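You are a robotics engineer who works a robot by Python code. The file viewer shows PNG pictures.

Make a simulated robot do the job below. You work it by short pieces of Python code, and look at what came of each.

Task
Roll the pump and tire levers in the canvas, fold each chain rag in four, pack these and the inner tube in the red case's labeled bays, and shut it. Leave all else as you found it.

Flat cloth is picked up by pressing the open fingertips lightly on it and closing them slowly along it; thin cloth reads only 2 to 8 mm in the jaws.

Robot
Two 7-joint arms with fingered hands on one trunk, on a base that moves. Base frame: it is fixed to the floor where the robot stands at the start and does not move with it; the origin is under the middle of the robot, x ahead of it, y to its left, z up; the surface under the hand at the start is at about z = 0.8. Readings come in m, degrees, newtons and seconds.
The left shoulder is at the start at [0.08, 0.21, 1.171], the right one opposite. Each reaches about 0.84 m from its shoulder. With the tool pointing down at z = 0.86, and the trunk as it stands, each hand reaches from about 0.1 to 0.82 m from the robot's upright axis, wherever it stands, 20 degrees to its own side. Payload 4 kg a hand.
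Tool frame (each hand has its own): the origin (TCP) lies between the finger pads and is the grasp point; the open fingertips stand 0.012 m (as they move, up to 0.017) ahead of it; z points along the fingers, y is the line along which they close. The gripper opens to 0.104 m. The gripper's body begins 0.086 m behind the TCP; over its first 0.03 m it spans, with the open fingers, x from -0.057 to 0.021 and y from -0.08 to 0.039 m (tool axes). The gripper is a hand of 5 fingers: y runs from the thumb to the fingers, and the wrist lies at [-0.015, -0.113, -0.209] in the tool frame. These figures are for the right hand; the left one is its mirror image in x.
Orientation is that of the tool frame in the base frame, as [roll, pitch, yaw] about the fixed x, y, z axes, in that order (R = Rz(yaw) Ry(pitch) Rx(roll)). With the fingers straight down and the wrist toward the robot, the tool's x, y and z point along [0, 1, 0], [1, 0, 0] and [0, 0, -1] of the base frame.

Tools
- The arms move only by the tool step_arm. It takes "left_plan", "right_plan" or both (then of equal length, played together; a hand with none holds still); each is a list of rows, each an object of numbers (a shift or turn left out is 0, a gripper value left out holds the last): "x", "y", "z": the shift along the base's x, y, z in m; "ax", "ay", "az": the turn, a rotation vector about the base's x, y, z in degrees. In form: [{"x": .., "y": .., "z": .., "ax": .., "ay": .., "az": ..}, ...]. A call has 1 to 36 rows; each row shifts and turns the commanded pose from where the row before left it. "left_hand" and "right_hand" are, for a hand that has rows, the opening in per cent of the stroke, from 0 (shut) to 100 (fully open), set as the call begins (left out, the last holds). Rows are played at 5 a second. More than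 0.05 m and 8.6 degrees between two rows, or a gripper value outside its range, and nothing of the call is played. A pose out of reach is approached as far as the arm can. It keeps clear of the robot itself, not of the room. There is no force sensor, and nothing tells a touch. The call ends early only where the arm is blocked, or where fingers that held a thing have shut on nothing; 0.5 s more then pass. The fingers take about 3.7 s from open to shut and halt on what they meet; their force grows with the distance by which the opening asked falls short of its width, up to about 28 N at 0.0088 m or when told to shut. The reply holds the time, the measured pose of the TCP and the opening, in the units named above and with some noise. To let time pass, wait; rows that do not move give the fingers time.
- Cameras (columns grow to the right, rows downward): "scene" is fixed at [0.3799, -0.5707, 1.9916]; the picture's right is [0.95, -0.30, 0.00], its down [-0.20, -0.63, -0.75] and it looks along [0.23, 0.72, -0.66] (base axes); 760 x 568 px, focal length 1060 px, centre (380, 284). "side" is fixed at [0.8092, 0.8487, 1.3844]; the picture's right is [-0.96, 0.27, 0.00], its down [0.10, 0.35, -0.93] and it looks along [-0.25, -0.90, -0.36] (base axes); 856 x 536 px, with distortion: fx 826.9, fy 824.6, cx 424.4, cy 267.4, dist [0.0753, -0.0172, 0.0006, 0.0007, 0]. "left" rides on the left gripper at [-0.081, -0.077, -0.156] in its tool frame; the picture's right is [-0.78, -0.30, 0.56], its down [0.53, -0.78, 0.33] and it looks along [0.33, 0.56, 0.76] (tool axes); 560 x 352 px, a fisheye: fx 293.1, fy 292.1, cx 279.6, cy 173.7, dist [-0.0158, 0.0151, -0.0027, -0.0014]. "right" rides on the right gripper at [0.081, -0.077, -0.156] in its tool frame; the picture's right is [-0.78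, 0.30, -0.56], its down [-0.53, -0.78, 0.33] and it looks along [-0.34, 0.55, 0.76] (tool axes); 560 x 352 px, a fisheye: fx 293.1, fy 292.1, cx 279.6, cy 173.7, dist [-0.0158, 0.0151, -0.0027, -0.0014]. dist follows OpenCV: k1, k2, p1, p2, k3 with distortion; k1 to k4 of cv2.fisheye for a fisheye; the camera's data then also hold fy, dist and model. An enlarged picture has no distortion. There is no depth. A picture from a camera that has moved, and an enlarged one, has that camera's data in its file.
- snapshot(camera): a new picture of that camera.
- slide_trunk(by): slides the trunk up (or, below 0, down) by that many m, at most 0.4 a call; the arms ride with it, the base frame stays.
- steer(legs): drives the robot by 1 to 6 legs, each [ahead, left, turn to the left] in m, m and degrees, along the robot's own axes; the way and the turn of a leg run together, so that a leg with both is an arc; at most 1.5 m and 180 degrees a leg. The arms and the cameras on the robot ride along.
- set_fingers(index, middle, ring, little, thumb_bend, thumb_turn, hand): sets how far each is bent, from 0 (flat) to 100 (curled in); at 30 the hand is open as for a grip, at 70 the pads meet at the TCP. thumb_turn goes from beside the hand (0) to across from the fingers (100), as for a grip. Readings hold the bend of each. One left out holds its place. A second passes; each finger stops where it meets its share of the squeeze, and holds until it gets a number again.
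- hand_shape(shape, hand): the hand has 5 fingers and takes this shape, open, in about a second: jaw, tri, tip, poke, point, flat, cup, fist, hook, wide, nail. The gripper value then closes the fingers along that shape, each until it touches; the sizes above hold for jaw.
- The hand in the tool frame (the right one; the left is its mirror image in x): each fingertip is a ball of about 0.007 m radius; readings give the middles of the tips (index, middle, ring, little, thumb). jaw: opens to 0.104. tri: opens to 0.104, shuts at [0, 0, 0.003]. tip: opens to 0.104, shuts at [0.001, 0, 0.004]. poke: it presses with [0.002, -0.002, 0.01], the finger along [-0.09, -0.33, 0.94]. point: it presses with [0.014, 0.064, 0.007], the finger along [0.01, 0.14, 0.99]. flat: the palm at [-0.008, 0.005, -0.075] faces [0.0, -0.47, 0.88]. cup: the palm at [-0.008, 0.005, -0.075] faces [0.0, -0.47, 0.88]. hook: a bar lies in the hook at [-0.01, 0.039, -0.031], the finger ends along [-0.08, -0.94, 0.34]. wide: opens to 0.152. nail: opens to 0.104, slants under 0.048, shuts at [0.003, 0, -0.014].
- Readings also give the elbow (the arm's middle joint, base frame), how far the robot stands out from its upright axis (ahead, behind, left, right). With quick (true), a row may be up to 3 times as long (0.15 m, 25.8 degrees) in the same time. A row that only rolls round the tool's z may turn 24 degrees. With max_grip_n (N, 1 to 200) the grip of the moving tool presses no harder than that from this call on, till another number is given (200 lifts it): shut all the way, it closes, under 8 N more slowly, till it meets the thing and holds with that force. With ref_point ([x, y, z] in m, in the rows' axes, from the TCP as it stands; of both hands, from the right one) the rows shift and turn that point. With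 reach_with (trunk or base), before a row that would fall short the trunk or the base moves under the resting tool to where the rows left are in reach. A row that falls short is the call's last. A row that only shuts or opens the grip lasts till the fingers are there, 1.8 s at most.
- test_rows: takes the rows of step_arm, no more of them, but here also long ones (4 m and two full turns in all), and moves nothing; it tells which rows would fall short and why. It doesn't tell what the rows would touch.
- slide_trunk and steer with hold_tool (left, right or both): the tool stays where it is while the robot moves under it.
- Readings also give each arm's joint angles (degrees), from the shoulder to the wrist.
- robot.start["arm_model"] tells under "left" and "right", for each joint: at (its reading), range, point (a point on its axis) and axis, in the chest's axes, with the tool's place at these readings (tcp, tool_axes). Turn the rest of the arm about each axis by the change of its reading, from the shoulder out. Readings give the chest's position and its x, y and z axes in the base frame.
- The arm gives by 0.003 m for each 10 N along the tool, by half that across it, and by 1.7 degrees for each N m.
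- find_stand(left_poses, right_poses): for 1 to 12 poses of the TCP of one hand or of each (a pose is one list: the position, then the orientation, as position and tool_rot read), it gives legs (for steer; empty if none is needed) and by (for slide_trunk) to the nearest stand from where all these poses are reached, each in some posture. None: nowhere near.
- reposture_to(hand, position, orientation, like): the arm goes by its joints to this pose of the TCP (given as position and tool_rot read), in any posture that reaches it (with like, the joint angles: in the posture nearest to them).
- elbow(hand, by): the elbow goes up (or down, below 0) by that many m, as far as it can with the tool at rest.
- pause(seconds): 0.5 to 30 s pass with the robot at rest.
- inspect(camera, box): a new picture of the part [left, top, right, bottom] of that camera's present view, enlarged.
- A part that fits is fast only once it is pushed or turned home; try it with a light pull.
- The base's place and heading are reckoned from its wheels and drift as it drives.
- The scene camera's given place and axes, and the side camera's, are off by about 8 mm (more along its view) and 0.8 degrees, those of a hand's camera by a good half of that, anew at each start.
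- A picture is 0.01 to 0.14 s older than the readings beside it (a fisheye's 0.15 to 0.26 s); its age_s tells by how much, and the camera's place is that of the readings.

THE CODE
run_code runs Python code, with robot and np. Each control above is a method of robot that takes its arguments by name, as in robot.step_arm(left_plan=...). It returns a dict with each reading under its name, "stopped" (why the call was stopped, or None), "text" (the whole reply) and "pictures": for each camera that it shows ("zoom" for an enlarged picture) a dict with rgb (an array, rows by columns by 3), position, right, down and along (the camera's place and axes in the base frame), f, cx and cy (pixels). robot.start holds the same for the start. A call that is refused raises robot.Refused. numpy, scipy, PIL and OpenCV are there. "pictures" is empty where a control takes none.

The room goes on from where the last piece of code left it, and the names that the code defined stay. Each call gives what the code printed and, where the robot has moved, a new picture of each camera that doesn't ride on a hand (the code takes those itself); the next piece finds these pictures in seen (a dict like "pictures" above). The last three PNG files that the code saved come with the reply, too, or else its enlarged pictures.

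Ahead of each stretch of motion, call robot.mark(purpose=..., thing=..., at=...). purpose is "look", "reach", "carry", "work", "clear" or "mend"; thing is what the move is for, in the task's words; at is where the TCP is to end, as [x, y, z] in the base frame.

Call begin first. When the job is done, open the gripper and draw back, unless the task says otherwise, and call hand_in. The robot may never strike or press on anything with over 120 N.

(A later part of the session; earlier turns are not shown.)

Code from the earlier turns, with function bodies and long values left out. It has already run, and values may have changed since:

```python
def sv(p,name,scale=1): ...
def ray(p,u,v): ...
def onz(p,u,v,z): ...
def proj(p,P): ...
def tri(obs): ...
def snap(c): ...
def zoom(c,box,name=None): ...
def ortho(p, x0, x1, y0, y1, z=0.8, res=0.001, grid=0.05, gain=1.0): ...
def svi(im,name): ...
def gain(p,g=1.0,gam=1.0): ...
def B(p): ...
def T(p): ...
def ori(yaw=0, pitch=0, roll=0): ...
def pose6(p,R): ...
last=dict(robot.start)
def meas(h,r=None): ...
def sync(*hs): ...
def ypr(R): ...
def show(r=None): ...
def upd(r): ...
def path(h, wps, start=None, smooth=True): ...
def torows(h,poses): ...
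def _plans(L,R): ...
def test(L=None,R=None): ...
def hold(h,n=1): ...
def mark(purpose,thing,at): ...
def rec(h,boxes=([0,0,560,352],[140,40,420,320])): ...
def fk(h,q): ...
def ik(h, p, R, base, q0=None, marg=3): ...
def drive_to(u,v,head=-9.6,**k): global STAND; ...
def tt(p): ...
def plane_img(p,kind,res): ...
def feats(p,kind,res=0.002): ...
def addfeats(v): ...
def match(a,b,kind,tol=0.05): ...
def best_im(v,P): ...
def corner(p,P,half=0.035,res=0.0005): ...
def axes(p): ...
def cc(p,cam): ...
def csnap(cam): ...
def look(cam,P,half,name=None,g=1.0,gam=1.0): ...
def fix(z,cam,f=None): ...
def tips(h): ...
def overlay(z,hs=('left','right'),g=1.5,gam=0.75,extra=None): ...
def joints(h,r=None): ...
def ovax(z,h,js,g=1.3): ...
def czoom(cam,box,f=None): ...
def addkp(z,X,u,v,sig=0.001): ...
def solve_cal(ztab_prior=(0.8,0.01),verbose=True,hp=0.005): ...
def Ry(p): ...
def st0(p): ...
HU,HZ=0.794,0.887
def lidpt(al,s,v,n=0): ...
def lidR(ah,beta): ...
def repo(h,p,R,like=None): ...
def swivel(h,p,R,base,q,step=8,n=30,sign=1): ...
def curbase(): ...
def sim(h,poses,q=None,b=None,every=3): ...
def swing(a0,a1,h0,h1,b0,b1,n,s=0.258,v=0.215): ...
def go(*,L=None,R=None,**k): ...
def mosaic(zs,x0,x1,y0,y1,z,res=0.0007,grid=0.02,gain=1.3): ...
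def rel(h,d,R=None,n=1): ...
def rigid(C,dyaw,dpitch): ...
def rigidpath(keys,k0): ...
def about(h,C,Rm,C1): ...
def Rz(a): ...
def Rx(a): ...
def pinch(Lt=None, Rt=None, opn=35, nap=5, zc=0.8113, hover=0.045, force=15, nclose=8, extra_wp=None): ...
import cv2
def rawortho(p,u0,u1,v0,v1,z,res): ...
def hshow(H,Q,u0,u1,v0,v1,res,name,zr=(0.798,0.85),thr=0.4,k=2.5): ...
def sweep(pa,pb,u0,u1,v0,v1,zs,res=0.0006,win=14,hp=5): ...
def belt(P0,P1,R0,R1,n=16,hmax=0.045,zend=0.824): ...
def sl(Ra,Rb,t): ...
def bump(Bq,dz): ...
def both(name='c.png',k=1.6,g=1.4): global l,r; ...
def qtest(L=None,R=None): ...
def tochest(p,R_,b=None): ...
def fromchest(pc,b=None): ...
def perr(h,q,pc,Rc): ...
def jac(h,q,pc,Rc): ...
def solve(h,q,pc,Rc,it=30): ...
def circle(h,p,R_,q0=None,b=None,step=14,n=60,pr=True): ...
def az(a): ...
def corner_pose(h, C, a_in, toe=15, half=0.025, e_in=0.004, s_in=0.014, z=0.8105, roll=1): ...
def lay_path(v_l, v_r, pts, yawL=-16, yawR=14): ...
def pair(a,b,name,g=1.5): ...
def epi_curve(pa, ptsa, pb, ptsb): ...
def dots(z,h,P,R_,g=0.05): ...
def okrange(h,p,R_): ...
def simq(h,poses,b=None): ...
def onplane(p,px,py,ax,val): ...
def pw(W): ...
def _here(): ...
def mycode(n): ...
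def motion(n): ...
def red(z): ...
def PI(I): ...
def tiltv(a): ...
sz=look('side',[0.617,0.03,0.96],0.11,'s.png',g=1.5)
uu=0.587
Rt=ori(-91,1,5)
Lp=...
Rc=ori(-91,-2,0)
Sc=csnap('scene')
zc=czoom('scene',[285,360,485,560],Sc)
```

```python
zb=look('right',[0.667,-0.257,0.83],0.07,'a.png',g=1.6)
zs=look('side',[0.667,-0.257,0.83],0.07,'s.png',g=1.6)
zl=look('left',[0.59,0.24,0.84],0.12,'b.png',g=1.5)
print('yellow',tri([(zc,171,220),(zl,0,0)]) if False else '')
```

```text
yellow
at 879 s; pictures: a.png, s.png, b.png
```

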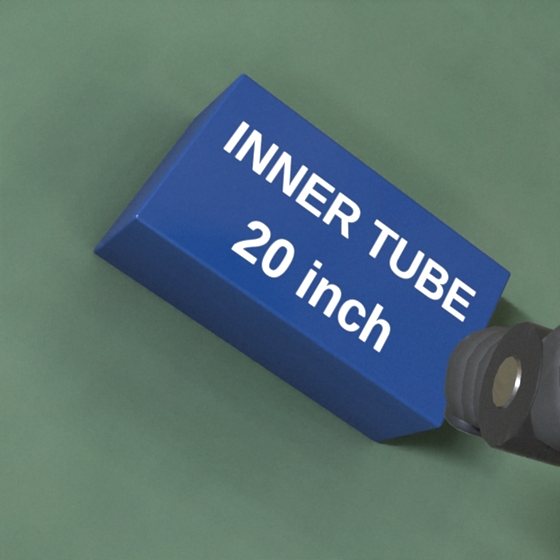

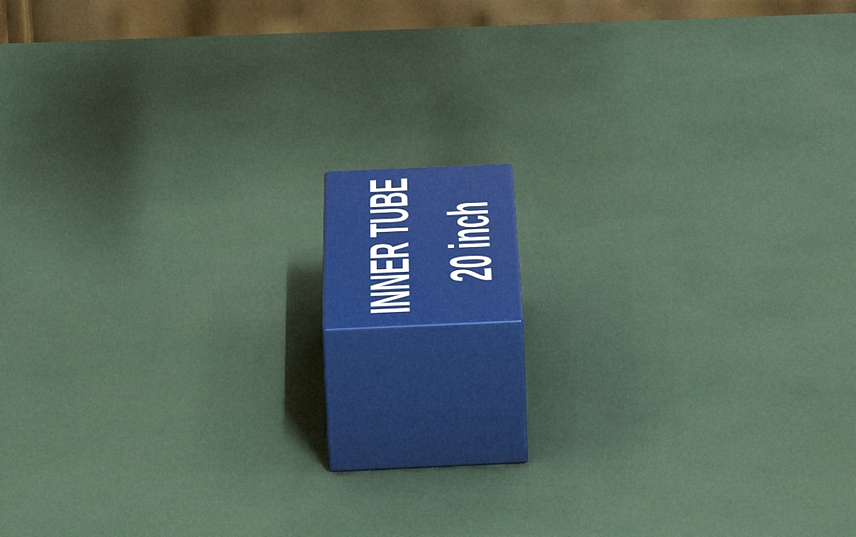

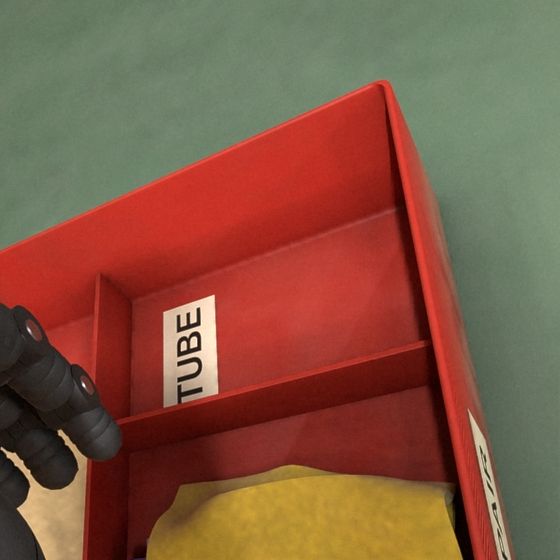

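```python
for nm,a_,b_ in [('top far-left',(246,73),(324,329)),('top near-left',(136,215),(522,320)),('top far-right',(511,273),(325,172)),('bottom near-left',(94,251),(527,462))]:
    print(nm,tri([(zb,*a_),(zs,*b_)]))
print('bottom near-left',onz(zb,94,251,0.8003),'bottom near-right',onz(zb,378,443,0.8003))
for H in (0.845,0.850): print(H,[onz(zb,x,y,H).round(4) for x,y in [(246,73),(136,215),(511,273),(441,427)]])
print('rim',[onz(zl,x,y,0.882).round(4) for x,y in [(0,255),(190,166),(380,86),(432,345)]])
print('floor',[onz(zl,x,y,0.804).round(4) for x,y in [(133,298),(402,207)]])
print('divider',[onz(zl,x,y,0.839).round(4) for x,y in [(120,420),(430,343),(99,275)]])
```

```text
top far-left (array([ 0.6942, -0.213 ,  0.835 ]), array([0.001, 0.001]))
top near-left (array([ 0.6445, -0.2125,  0.8351]), array([0.0007, 0.0007]))
top far-right (array([ 0.6941, -0.313 ,  0.8346]), array([0.0006, 0.0006]))
bottom near-left (array([ 0.6445, -0.2126,  0.7953]), array([0.0008, 0.0008]))
bottom near-left [ 0.6437 -0.2124  0.8003] bottom near-right [ 0.6432 -0.3119  0.8003]
0.845 [array([ 0.6899, -0.2124,  0.845 ]), array([ 0.6417, -0.2118,  0.845 ]), array([ 0.6892, -0.3088,  0.845 ]), array([ 0.641 , -0.3088,  0.845 ])]
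0.85 [array([ 0.6872, -0.212 ,  0.85  ]), array([ 0.6398, -0.2114,  0.85  ]), array([ 0.6865, -0.3066,  0.85  ]), array([ 0.6392, -0.3066,  0.85  ])]
rim [array([0.721 , 0.1819, 0.882 ]), array([0.597 , 0.1805, 0.882 ]), array([0.5063, 0.1844, 0.882 ]), array([0.5068, 0.3122, 0.882 ])]
floor [array([0.6798, 0.1812, 0.804 ]), array([0.518 , 0.1864, 0.804 ])]
divider [array([0.6645, 0.2839, 0.839 ]), array([0.5132, 0.287 , 0.839 ]), array([0.6812, 0.185 , 0.839 ])]
at 879 s; pictures: none, as the robot has not moved
```

```python
Pm,Rm_=meas('right')[:2]
zh=look('side',Pm+[0,0,0.04],0.075)
im=gain(zh,1.9,1.0).copy()
for y in np.arange(-0.08,0.081,0.01):
    p0=proj(zh,Pm+Rm_@np.array([-0.005,y,0.015]))[0]; p1=proj(zh,Pm+Rm_@np.array([-0.005,y,-0.09]))[0]
    cv2.line(im,tuple(int(x) for x in p0),tuple(int(x) for x in p1),(0,255,255) if abs(round(y*100))%5==0 else (90,140,140),1)
for z in np.arange(-0.09,0.011,0.01):
    p0=proj(zh,Pm+Rm_@np.array([-0.005,-0.08,z]))[0]; p1=proj(zh,Pm+Rm_@np.array([-0.005,0.08,z]))[0]
    cv2.line(im,tuple(int(x) for x in p0),tuple(int(x) for x in p1),(0,255,255) if abs(round(z*100))%5==0 else (90,140,140),1)
svi(im,'s.png'); print(last['right_fingertips'])
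for y0,y1,vb in ((0,90,0.24),(90,0,0.246)):
    Rp=path('right',[([0.668,-0.262,0.89],ori(y0,0,0),10),([0.668,-0.262,0.832],None,3),([0.66,-0.25,0.94],None,4),([0.60,0.22,0.945],ori(y1,0,0),15),([0.595,vb,0.836],None,4)])
    print(y0,y1); qtest(R=Rp); sim('right',Rp,every=12)
```

```text
[[0.0057, 0.0438, 0.0039], [-0.011, 0.0432, 0.004], [-0.0279, 0.0436, 0.0], [-0.043, 0.0458, -0.0135], [-0.0011, -0.0434, 0.003]]
0 90
every row is in reach
   11 [ 0.668 -0.262  0.844] [ 65.  48. -71.  90.  38. -68.  12.] elb [ 0.27 -0.35  0.96] wr [ 0.55 -0.28  1.05]
   23 [ 0.631 -0.042  0.944] [ 42.  60. -67. 100.  60. -78.   3.] elb [ 0.38 -0.33  1.02] wr [ 0.55 -0.13  1.15]
   35 [0.595 0.24  0.836] [ -7.  62. -68.  58.  76. -61. -37.] elb [ 0.46 -0.14  1.02] wr [0.61 0.13 1.05]
90 0
every row is in reach
   11 [ 0.668 -0.262  0.844] [ 44.  67. -63.  42.  92. -94. -97.] elb [ 0.38 -0.35  1.05] wr [ 0.68 -0.38  1.05]
   23 [ 0.631 -0.046  0.944] [ 44.  63. -69.  98.  67. -76.  -4.] elb [ 0.38 -0.34  1.03] wr [ 0.56 -0.14  1.15]
   35 [0.595 0.246 0.836] [-21.  63. -76.  65.  24. -86.  84.] elb [ 0.46 -0.07  1.03] wr [0.48 0.23 1.05]
at 879 s; pictures: scene, side, s.png
```

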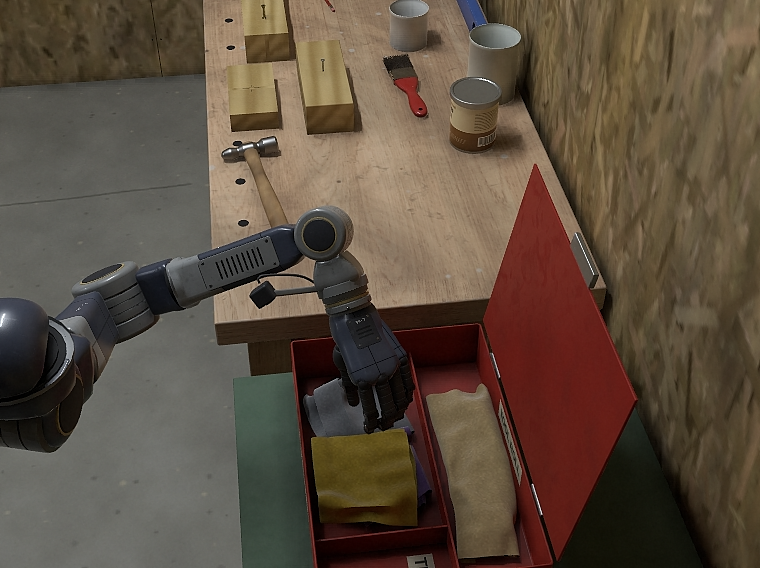

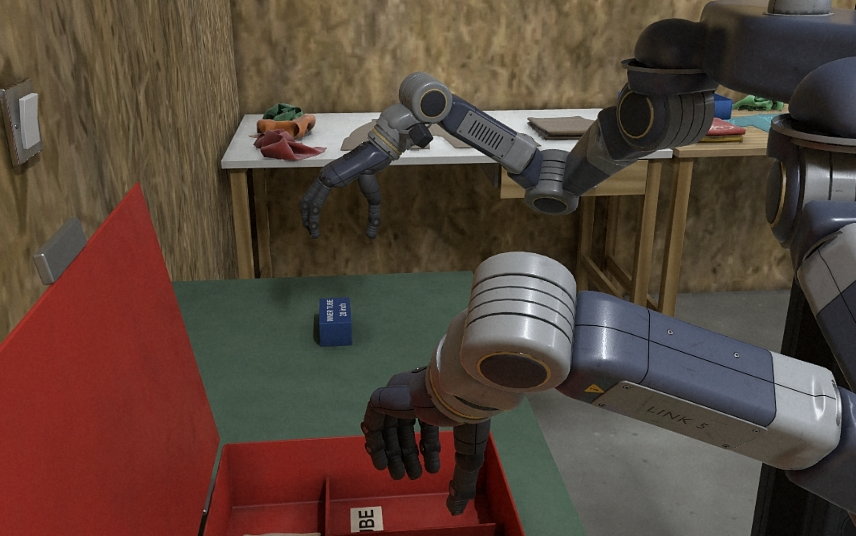

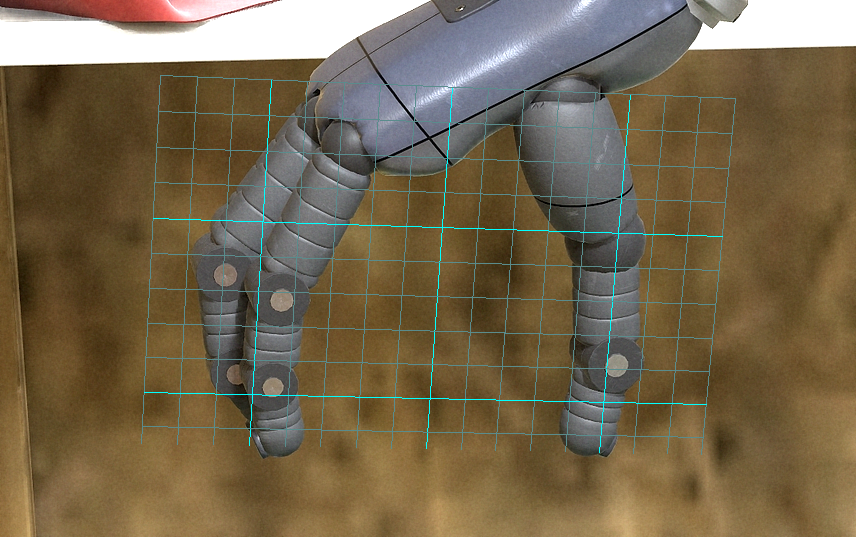

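```python
za=look('scene',[0.848,0.40,1.18],0.07,'a.png',g=1.8)
zs=look('side',[0.848,0.40,1.18],0.07,'s.png',g=1.8)
print(HU,HZ)
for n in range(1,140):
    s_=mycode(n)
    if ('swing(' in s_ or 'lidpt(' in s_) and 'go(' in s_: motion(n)
```

```text
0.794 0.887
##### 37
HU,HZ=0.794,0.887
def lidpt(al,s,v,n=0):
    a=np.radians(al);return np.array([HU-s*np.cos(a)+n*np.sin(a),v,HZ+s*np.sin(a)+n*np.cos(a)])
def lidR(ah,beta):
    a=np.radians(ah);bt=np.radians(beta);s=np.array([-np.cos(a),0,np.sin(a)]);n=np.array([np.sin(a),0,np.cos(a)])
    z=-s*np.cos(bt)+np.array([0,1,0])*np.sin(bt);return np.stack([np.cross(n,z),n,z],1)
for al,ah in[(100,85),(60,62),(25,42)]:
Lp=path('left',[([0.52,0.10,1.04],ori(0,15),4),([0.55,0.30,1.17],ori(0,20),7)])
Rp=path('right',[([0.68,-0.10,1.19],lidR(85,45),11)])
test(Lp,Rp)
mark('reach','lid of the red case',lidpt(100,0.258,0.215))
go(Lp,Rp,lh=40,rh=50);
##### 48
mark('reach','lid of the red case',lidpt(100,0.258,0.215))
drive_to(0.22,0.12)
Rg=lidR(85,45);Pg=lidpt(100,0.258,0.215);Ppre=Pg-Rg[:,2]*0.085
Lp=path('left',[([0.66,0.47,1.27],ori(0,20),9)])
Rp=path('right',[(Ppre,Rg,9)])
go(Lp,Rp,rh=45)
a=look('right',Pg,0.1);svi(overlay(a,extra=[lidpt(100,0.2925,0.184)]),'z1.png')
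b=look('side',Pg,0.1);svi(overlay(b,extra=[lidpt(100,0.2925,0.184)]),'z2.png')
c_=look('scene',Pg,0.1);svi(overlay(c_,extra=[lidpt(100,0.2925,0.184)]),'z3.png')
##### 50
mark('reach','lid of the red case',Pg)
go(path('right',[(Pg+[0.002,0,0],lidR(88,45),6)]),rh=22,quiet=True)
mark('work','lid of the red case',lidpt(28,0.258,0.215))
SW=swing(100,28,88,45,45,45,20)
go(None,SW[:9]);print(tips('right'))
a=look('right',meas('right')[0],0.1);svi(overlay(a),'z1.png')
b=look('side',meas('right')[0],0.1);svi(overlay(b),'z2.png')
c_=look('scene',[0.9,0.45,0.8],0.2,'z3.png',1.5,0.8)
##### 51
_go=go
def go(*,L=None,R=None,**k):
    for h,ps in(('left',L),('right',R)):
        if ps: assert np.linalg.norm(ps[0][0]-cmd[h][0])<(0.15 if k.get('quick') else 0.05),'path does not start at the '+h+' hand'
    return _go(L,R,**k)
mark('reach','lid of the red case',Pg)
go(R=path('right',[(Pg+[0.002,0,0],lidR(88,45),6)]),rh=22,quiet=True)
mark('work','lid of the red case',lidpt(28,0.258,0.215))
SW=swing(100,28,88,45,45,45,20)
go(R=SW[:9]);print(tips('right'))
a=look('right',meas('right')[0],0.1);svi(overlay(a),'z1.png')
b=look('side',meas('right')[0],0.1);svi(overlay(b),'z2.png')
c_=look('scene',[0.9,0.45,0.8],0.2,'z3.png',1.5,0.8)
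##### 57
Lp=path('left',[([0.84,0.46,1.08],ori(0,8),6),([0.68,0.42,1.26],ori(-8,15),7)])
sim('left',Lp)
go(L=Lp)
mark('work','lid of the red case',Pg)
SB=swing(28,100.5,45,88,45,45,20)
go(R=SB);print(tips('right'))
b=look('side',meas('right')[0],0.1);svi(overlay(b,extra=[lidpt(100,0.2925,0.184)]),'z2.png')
at 879 s; pictures: a.png, s.png
```

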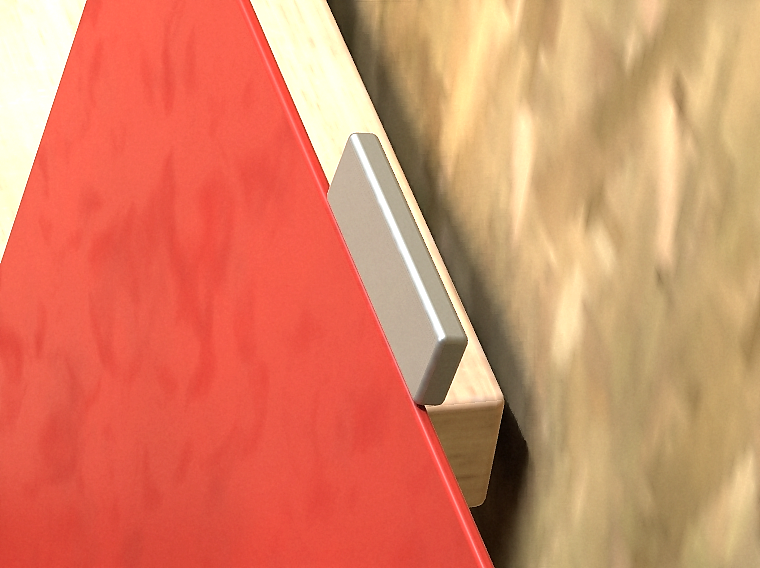

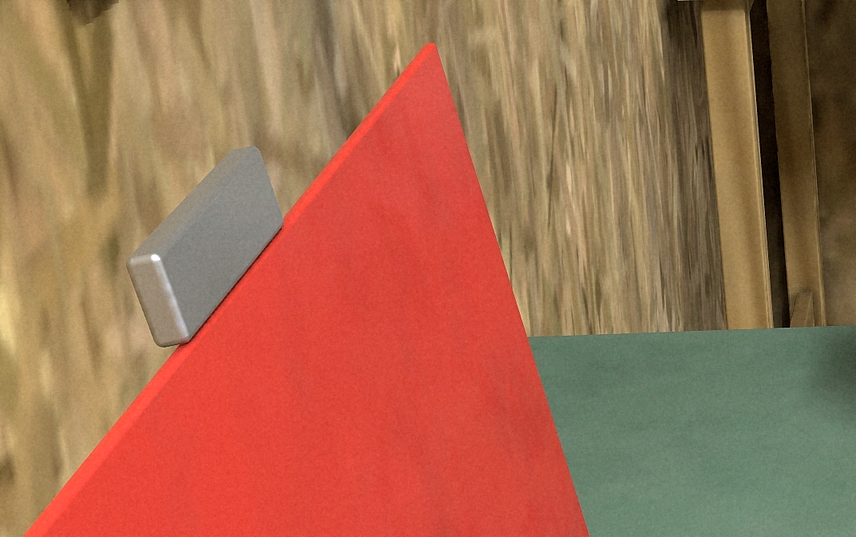

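```python
print('tab',tri([(za,441,338),(zs,247,147)]),tri([(za,355,134),(zs,157,257)]),tri([(za,467,340),(zs,232,152)]))
print('tab root',tri([(za,416,402),(zs,283,222)]),tri([(za,328,194),(zs,188,341)]))
def lidpose(al,p,yaw=0,v=0.395,s=0.305,n=-0.013,g=0.03):
    R_=ori(yaw,p,0); th=lidpt(al,s,v,n)
    return th-R_@np.array([0,-g/2-0.0075,0.003]),R_
for yaw in (0,-20):
  for p0,p1 in ((25,55),(25,65)):
    SW=[lidpose(a_,p0+(p1-p0)*(100-a_)/100,yaw*(100-a_)/100) for a_ in np.linspace(100,0,21)]
    Lp=path('left',[([0.66,0.42,1.17],ori(-15,22,0),8),(SW[0][0]+[-0.03,0,0.05],SW[0][1],5),(SW[0][0],SW[0][1],2)])+SW[1:]
    print(yaw,p0,p1); qtest(L=Lp); sim('left',Lp,every=7)
```

```text
tab (array([0.8503, 0.3614, 1.197 ]), array([0.001, 0.001])) (array([0.8503, 0.4379, 1.1968]), array([0.0003, 0.0003])) (array([0.8555, 0.3602, 1.1959]), array([0.0001, 0.0001]))
tab root (array([0.8457, 0.3604, 1.1772]), array([0., 0.])) (array([0.8463, 0.4389, 1.1771]), array([0.0002, 0.0002]))
0 25 55
every row is in reach
   6 [0.645 0.42  1.15 ] [ 77.  82. -52.  94.  91. -72.  -8.] elb [0.26 0.57 1.12] wr [0.48 0.5  1.31]
   13 [0.841 0.395 1.236] [ 45. 102. -62.  58.  70. -60.  15.] elb [0.4  0.5  1.23] wr [0.65 0.41 1.38]
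   20 [0.694 0.395 1.184] [ 75.  88. -61. 106.  59. -57.  34.] elb [0.27 0.57 1.15] wr [0.48 0.41 1.29]
   27 [0.551 0.395 1.069] [121.  54. -88. 137.  48. -36.  16.] elb [0.06 0.47 1.  ] wr [0.32 0.41 1.14]
   34 [0.499 0.395 0.894] [ 140.   62. -146.  115.   44.   30.   -9.] elb [-0.01  0.44  1.05] wr [0.26 0.41 0.92]
0 25 65
every row is in reach
   6 [0.645 0.42  1.15 ] [ 77.  82. -52.  94.  91. -72.  -8.] elb [0.26 0.57 1.12] wr [0.48 0.5  1.31]
   13 [0.841 0.395 1.236] [ 45. 102. -62.  58.  70. -60.  15.] elb [0.4  0.5  1.23] wr [0.65 0.41 1.38]
   20 [0.694 0.395 1.185] [ 76.  86. -61. 108.  56. -55.  35.] elb [0.26 0.57 1.14] wr [0.47 0.41 1.28]
   27 [0.549 0.395 1.071] [129.  53. -98. 137.  45. -24.  12.] elb [0.04 0.45 0.99] wr [0.31 0.41 1.11]
   34 [0.496 0.395 0.896] [ 143.   57. -148.  107.   34.   44.   -2.] elb [-0.01  0.43  1.02] wr [0.25 0.41 0.88]
-20 25 55
every row is in reach
   6 [0.645 0.42  1.15 ] [ 77.  82. -52.  94.  91. -72.  -8.] elb [0.26 0.57 1.12] wr [0.48 0.5  1.31]
   13 [0.841 0.395 1.236] [ 45. 102. -62.  58.  70. -60.  15.] elb [0.4  0.5  1.23] wr [0.65 0.41 1.38]
   20 [0.694 0.393 1.184] [ 75.  85. -59. 103.  67. -55.  23.] elb [0.26 0.57 1.14] wr [0.48 0.43 1.29]
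   27 [0.55  0.392 1.069] [120.  48. -79. 129.  84. -44. -20.] elb [0.08 0.46 0.97] wr [0.33 0.46 1.14]
   34 [0.499 0.391 0.894] [ 169.   29. -124.  104.  117.  -62.  -94.] elb [0.05 0.29 0.91] wr [0.28 0.49 0.92]
-20 25 65
every row is in reach
   6 [0.645 0.42  1.15 ] [ 77.  82. -52.  94.  91. -72.  -8.] elb [0.26 0.57 1.12] wr [0.48 0.5  1.31]
   13 [0.841 0.395 1.236] [ 45. 102. -62.  58.  70. -60.  15.] elb [0.4  0.5  1.23] wr [0.65 0.41 1.38]
   20 [0.694 0.393 1.185] [ 77.  83. -59. 105.  65. -52.  24.] elb [0.26 0.57 1.13] wr [0.48 0.43 1.28]
   27 [0.548 0.392 1.071] [127.  45. -86. 128.  92. -38. -33.] elb [0.06 0.43 0.96] wr [0.32 0.46 1.11]
   34 [0.495 0.393 0.896] [ 173.   26. -127.   97.  128.  -69. -105.] elb [0.06 0.28 0.91] wr [0.27 0.49 0.88]
at 879 s; pictures: scene, side
```

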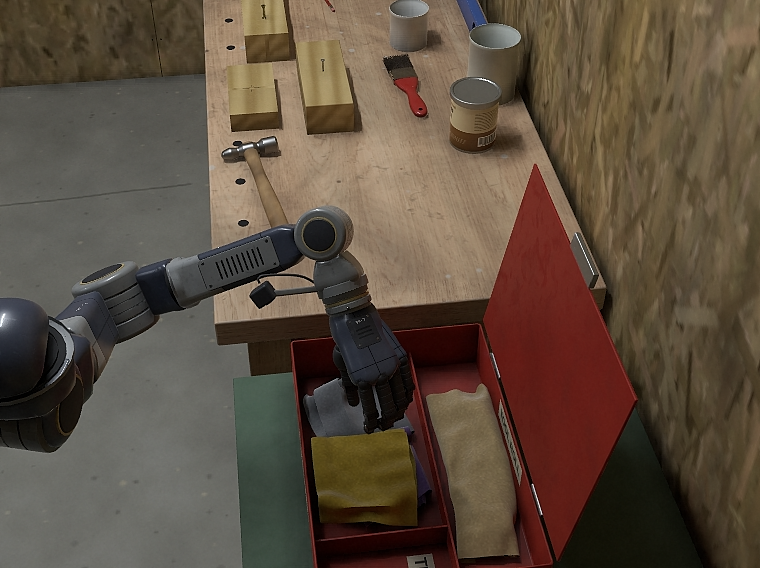

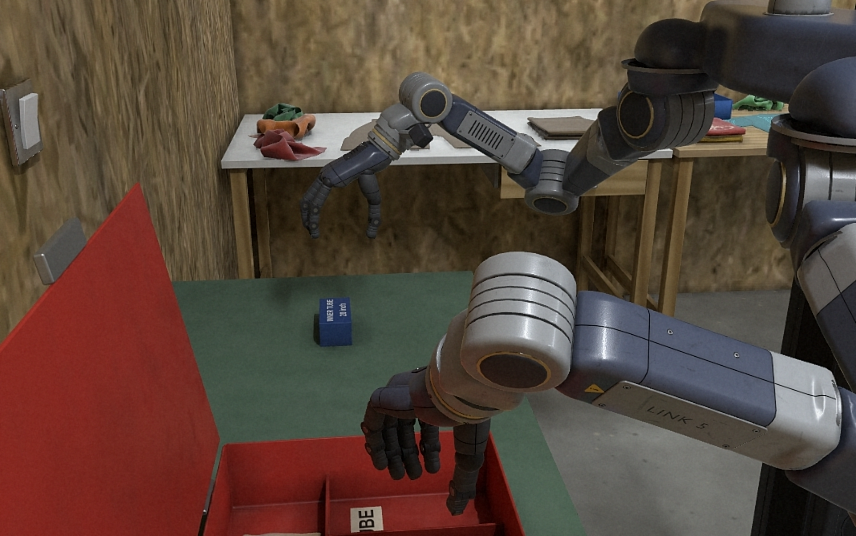

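```python
Pb=np.array([0.6595,-0.262,0.829]); Rb=ori(90,0,0)
mark('reach','inner tube',Pb)
r_=upd(robot.hand_shape(shape='wide',hand='right')); print(r_['text'][:200]); print(last['right_fingertips'])
Rp=path('right',[([0.657,-0.26,0.95],ori(50,3,0),6),(Pb+[0,0,0.055],Rb,7)])
Lp=path('left',[([0.61,0.41,1.07],ori(-45,12,0),6),([0.67,0.42,1.18],ori(-15,22,0),7)])
qtest(L=Lp,R=Rp); sim('right',Rp,every=13)
go(L=Lp,R=Rp,rh=82,lh=36,max_grip_n=15)
print(last['right_fingertips'])
zb=look('right',[0.668,-0.262,0.84],0.085)
im=gain(zb,1.6,1.0).copy()
for t in last['right_fingertips']:
    w=Pb+Rb@np.array(t); w[2]=0.84; cv2.circle(im,tuple(int(x) for x in proj(zb,w)[0]),5,(255,0,0),-1)
svi(im,'a.png')
zs=look('side',[0.667,-0.257,0.86],0.09,'s.png',g=1.6)
```

```text
time: 880.3
left_position: [0.6402, 0.2824, 0.9665]
left_tool_rot: [176.4, -0.2, 10.6]
left_finger_gap: 0.0372
left_shape: jaw
left_bend: [56.0, 55.0, 55.0, 56.0, 55.0, 100.0]
left_fingertips: [[-0.00
[[0.0053, 0.0808, -0.0138], [-0.0111, 0.0813, -0.011], [-0.0275, 0.0823, -0.0155], [-0.045, 0.0735, -0.0342], [0.0, -0.0834, -0.0138]]
every row is in reach
   12 [ 0.66  -0.262  0.884] [ 47.  69. -62.  48.  93. -98. -92.] elb [ 0.37 -0.36  1.05] wr [ 0.67 -0.38  1.09]
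t 883.5 stopped None base [0.1346, 0.0461, -10.2] chest z 1.1718
  left [0.6693 0.4198 1.1819] [-14.7  21.7   0. ] err [-0.7 -0.2  1.9] gap 0.0372 jaw q [74.5, 87.5, -51.0, 92.3, 86.4, -70.2, 2.0] elb [0.28 0.57 1.15]
  right [ 0.6604 -0.2613  0.8843] [89.8 -0.   0.1] err [0.9 0.7 0.3] gap 0.1228 wide q [46.9, 68.7, -61.1, 48.8, 92.3, -98.1, -91.5] elb [ 0.38 -0.36  1.05]
[[0.0061, 0.0694, -0.0034], [-0.0107, 0.0702, -0.0022], [-0.0279, 0.0697, -0.0056], [-0.0426, 0.0671, -0.0263], [-0.0002, -0.0693, -0.0033]]
at 883 s; pictures: scene, side, a.png, s.png
```

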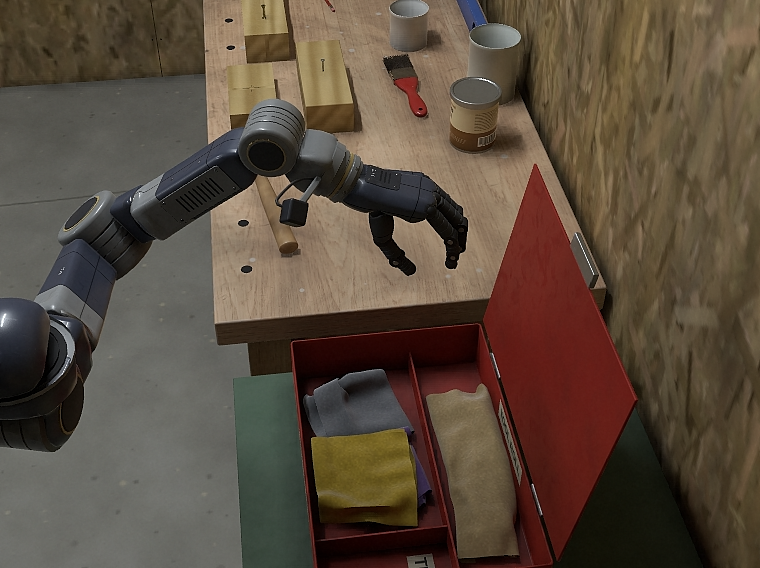

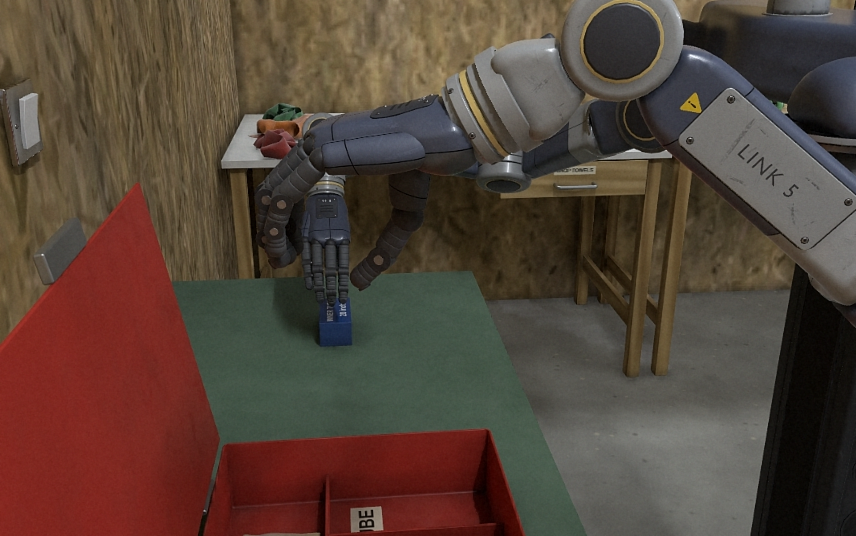

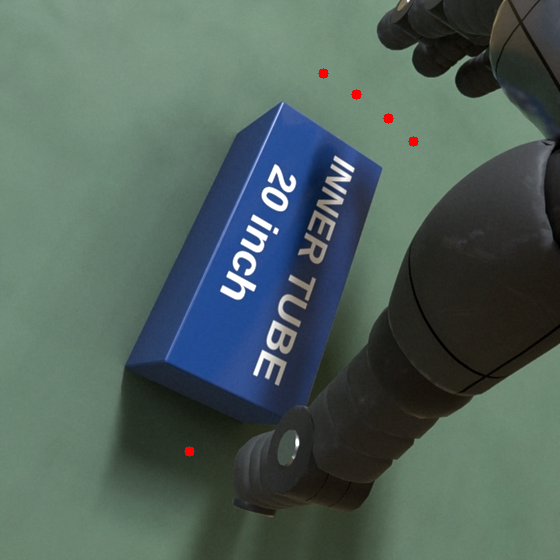

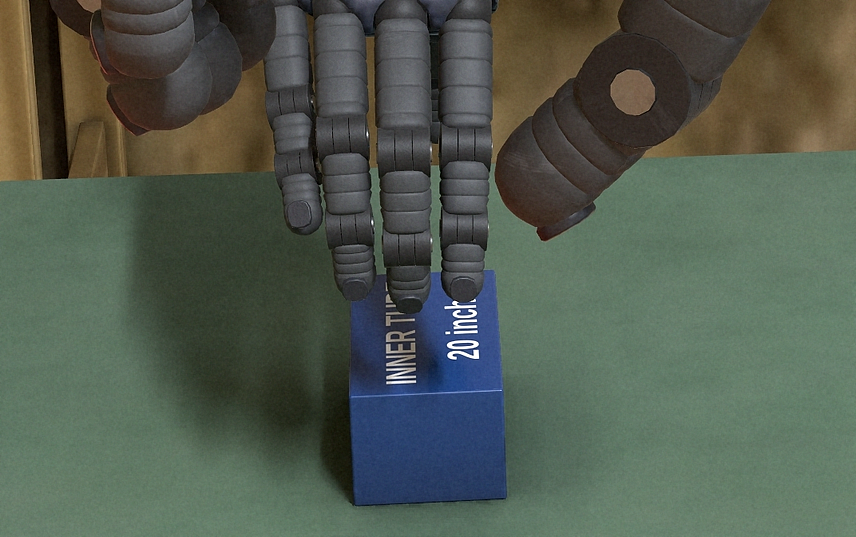

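```python
cs=[onz(zb,x,y,0.84) for x,y in [(282,102),(382,168),(166,362)]]; print(cs)
cb=(cs[1]+cs[2])/2; print(cb)
Pb=np.array([cb[0]-0.0105,cb[1]-0.0007,0.827])
mark('reach','inner tube',Pb)
go(R=path('right',[(Pb,Rb,4)]))
try:
    go(R=hold('right',5),rh=0,max_grip_n=15)
except Exception as e: print(e)
print(last['right_fingertips'])
zb=look('right',[0.668,-0.262,0.84],0.085,'a.png',g=1.6)
zs=look('side',[0.667,-0.257,0.84],0.07,'s.png',g=1.6)
```

```text
[array([ 0.6426, -0.2145,  0.84  ]), array([ 0.6914, -0.2146,  0.84  ]), array([ 0.6426, -0.3125,  0.84  ])]
[ 0.667  -0.2635  0.84  ]
t 885.5 stopped None base [0.1346, 0.0461, -10.2] chest z 1.1718
  left [0.6689 0.4202 1.1817] [-14.8  21.7   0.1] err [-1.1  0.2  1.7] gap 0.0372 jaw q [74.6, 87.4, -51.0, 92.3, 86.4, -70.3, 1.8] elb [0.28 0.57 1.15]
  right [ 0.6581 -0.2647  0.8275] [89.9 -0.   0.1] err [ 1.5 -0.4  0.5] gap 0.1228 wide q [46.0, 64.0, -61.9, 44.2, 89.1, -94.3, -97.6] elb [ 0.37 -0.35  1.03]
t 888.1 stopped None base [0.1346, 0.0461, -10.2] chest z 1.1719
  left [0.6687 0.4203 1.1818] [-14.8  21.7   0.1] err [-1.3  0.3  1.8] gap 0.0372 jaw q [74.5, 87.4, -51.0, 92.3, 86.4, -70.3, 1.8] elb [0.28 0.57 1.15]
  right [ 0.658  -0.2653  0.8291] [89.9  0.2  0.2] err [ 1.4 -1.   2.1] gap 0.0958 wide q [45.9, 64.1, -61.7, 43.9, 89.2, -94.5, -97.7] elb [ 0.37 -0.35  1.03]
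[[0.0056, 0.0587, 0.0038], [-0.0108, 0.0542, 0.0043], [-0.0272, 0.0541, 0.0], [-0.0432, 0.0566, -0.019], [0.0008, -0.059, 0.0012]]
at 888 s; pictures: scene, side, a.png, s.png
```

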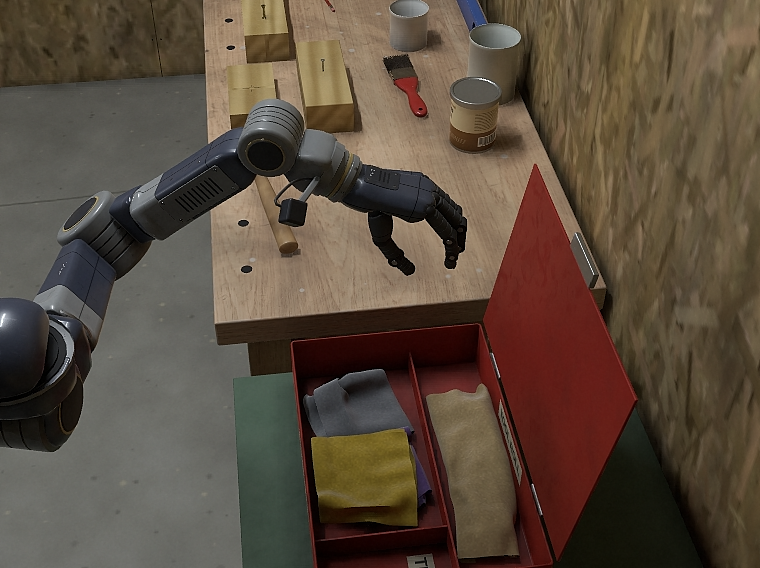

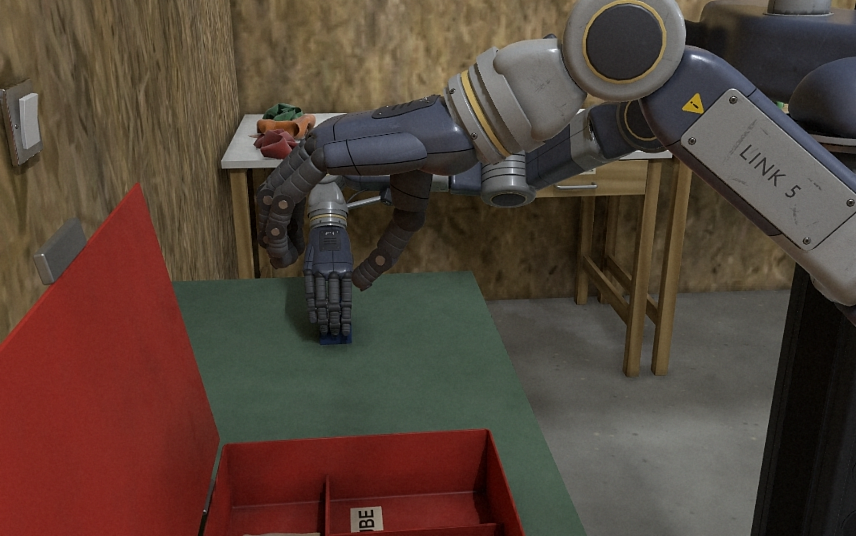

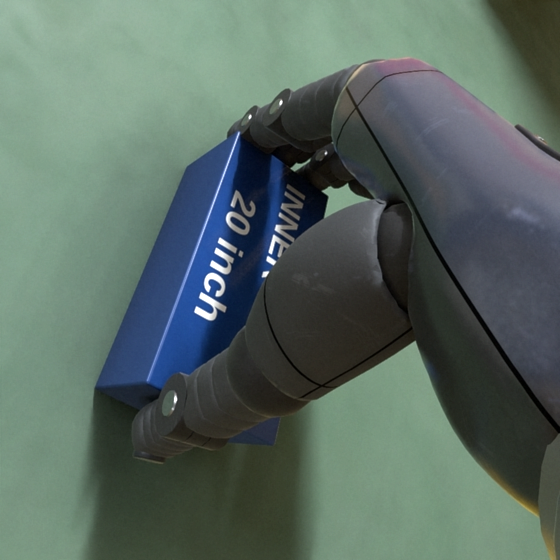

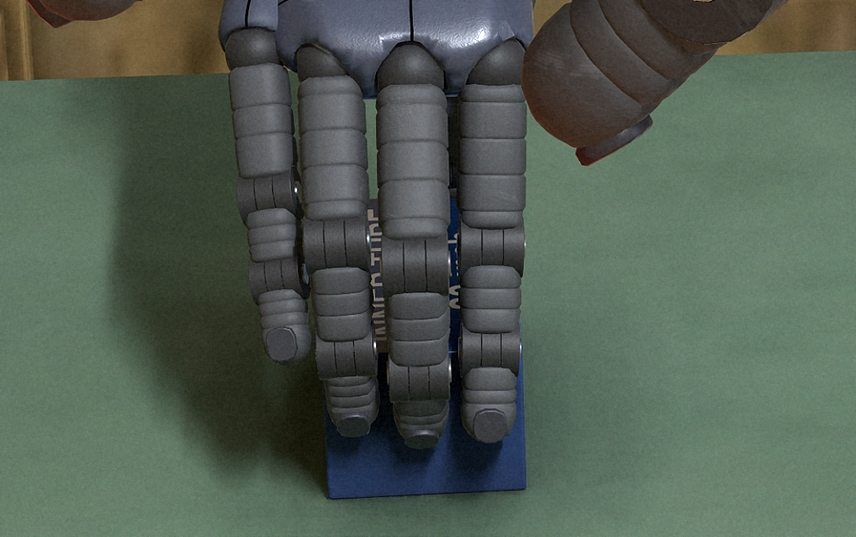

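```python
Pt=np.array([0.596,0.248,0.8335]); Rt=ori(0,0,0)
Rp=path('right',[(Pb+[0,0,0.035],Rb,3),([0.645,-0.20,0.935],ori(80,0,0),4),([0.61,0.10,0.955],ori(28,0,0),9),([0.597,0.235,0.945],ori(3,0,0),5),(Pt+[0,0,0.085],Rt,3)])
qtest(R=Rp); sim('right',Rp,every=8)
mark('carry','inner tube',Pt)
try:
    go(R=Rp)
except Exception as e: print(e)
print(last['right_fingertips'])
zb=look('right',[0.595,0.24,0.87],0.11,'b.png',g=1.5)
Sc=csnap('scene'); zc=czoom('scene',[290,430,500,568],Sc); svi(gain(zc,1.7,0.9),'a.png')
zs=look('side',[0.595,0.24,0.89],0.11,'s.png',g=1.6)
```

```text
every row is in reach
   7 [ 0.642 -0.176  0.939] [ 51.  64. -59.  76.  88. -91. -56.] elb [ 0.35 -0.36  1.03] wr [ 0.62 -0.29  1.15]
   15 [0.61  0.1   0.955] [ 15.  66. -70.  99.  42. -85.  42.] elb [ 0.46 -0.24  1.04] wr [0.51 0.03 1.16]
   23 [0.596 0.248 0.918] [-22.  70. -70.  69.  27. -95.  79.] elb [ 0.47 -0.06  1.07] wr [0.48 0.23 1.13]
t 893.9 stopped None base [0.1346, 0.0462, -10.2] chest z 1.173
  left [0.6689 0.4212 1.1814] [-14.8  21.7   0. ] err [-1.1  1.2  1.4] gap 0.0372 jaw q [74.9, 87.8, -51.7, 92.5, 86.8, -69.6, 2.0] elb [0.27 0.57 1.15]
  right [0.5976 0.2478 0.9184] [0.  0.1 0. ] err [ 1.6 -0.2 -0.1] gap 0.1014 wide q [-21.2, 70.3, -70.3, 70.0, 27.1, -95.1, 79.4] elb [ 0.47 -0.06  1.06]
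[[0.0065, 0.0583, 0.0032], [-0.0108, 0.0542, 0.0043], [-0.0272, 0.0541, 0.0], [-0.0432, 0.0566, -0.019], [-0.0006, -0.0584, 0.0018]]
at 894 s; pictures: scene, side, b.png, a.png, s.png
```

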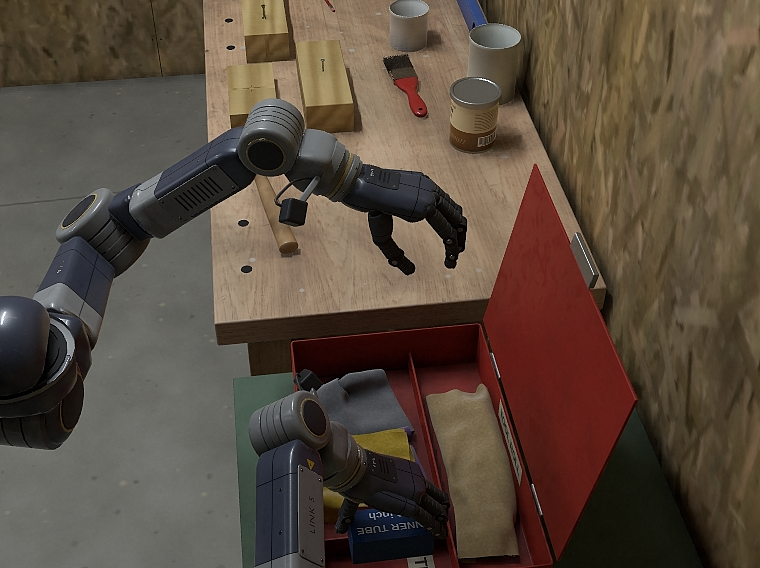

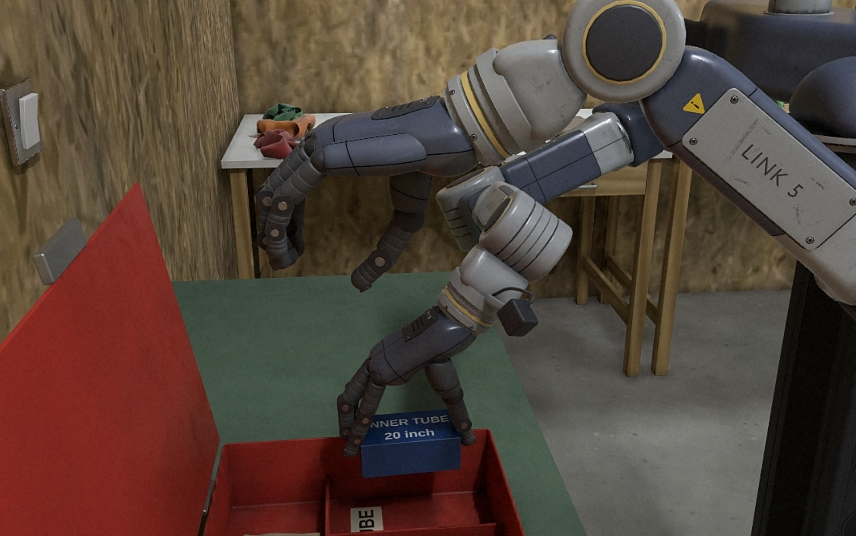

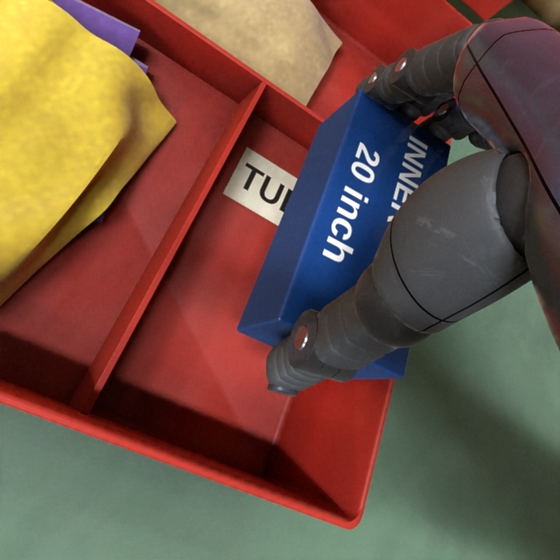

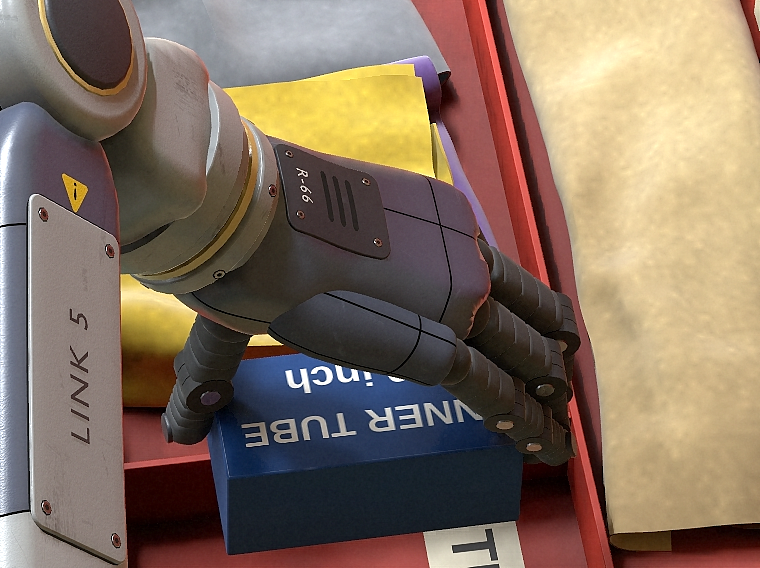

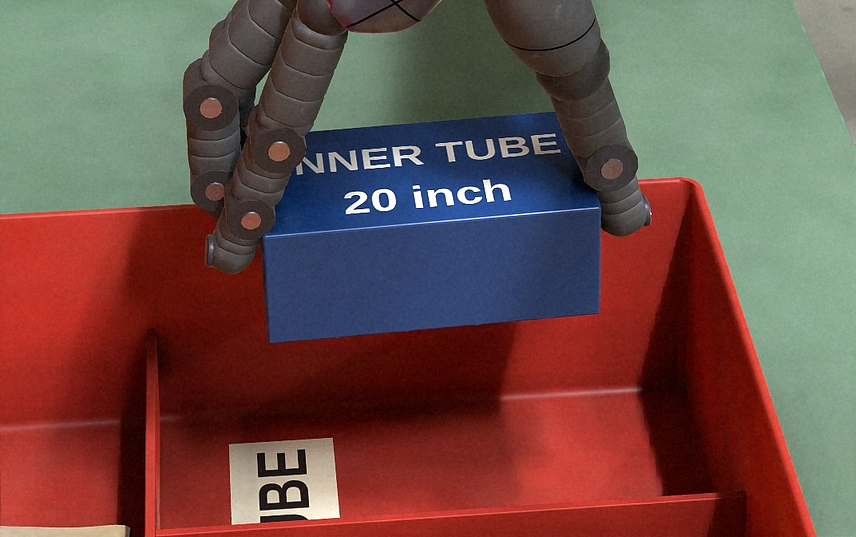

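```python
print('front rim inner',[onz(zb,x,y,0.882).round(4) for x,y in [(0,385),(180,453),(350,520)]])
print('right rim inner',[onz(zb,x,y,0.882).round(4) for x,y in [(358,512),(388,385)]])
print('short divider',[onz(zb,x,y,0.839).round(4) for x,y in [(262,88),(98,385)]], 'long',[onz(zb,x,y,0.839).round(4) for x,y in [(160,5),(320,120)]])
print('box',tri([(zb,237,330),(zs,599,313)]),tri([(zb,279,315),(zs,600,207)]),tri([(zb,362,88),(zs,264,236)]),tri([(zb,404,376),(zs,556,112)]))
print('floor',tri([(zb,247,147),(zs,229,523)]))
```

```text
front rim inner [array([0.5055, 0.3185, 0.882 ]), array([0.5048, 0.2583, 0.882 ]), array([0.5032, 0.1844, 0.882 ])]
right rim inner [array([0.5064, 0.1816, 0.882 ]), array([0.5528, 0.1814, 0.882 ])]
short divider [array([0.6762, 0.2825, 0.839 ]), array([0.5148, 0.2851, 0.839 ])] long [array([0.6838, 0.3517, 0.839 ]), array([0.6806, 0.2425, 0.839 ])]
box (array([0.5453, 0.2573, 0.8831]), array([0.0013, 0.0013])) (array([0.5468, 0.2619, 0.9242]), array([0.0016, 0.0016])) (array([0.6463, 0.2618, 0.9216]), array([0.0015, 0.0015])) (array([0.5501, 0.205 , 0.9215]), array([0.0007, 0.0007]))
floor (array([0.6551, 0.2676, 0.8181]), array([0.0049, 0.0049]))
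at 894 s; pictures: none, as the robot has not moved
```

```python
Pt=np.array([0.593,0.2485,0.832])
mark('carry','inner tube',Pt)
try:
    go(R=path('right',[(Pt+[0,0,0.05],Rt,2),(Pt+[0,0,0.012],Rt,3),(Pt,Rt,3)]))
except Exception as e: print(e)
print(last['right_fingertips'])
zb=look('right',[0.595,0.24,0.83],0.10,'b.png',g=1.6)
zs=look('side',[0.595,0.24,0.84],0.10,'s.png',g=1.7)
```

```text
t 895.7 stopped None base [0.1346, 0.0461, -10.2] chest z 1.1717
  left [0.6679 0.4206 1.1821] [-14.8  21.7   0.1] err [-2.1  0.6  2.1] gap 0.0372 jaw q [74.8, 88.0, -51.6, 92.3, 86.9, -69.7, 2.0] elb [0.27 0.57 1.15]
  right [0.5941 0.2478 0.8355] [0.  0.6 0.1] err [ 1.1 -0.7  3.5] gap 0.102 wide q [-21.5, 62.4, -75.0, 65.9, 21.5, -86.3, 83.6] elb [ 0.46 -0.07  1.03]
[[0.0065, 0.0583, 0.0032], [-0.0108, 0.0542, 0.0043], [-0.0272, 0.0541, 0.0], [-0.0432, 0.0566, -0.019], [-0.0015, -0.0592, 0.0013]]
at 896 s; pictures: scene, side, b.png, s.png
```

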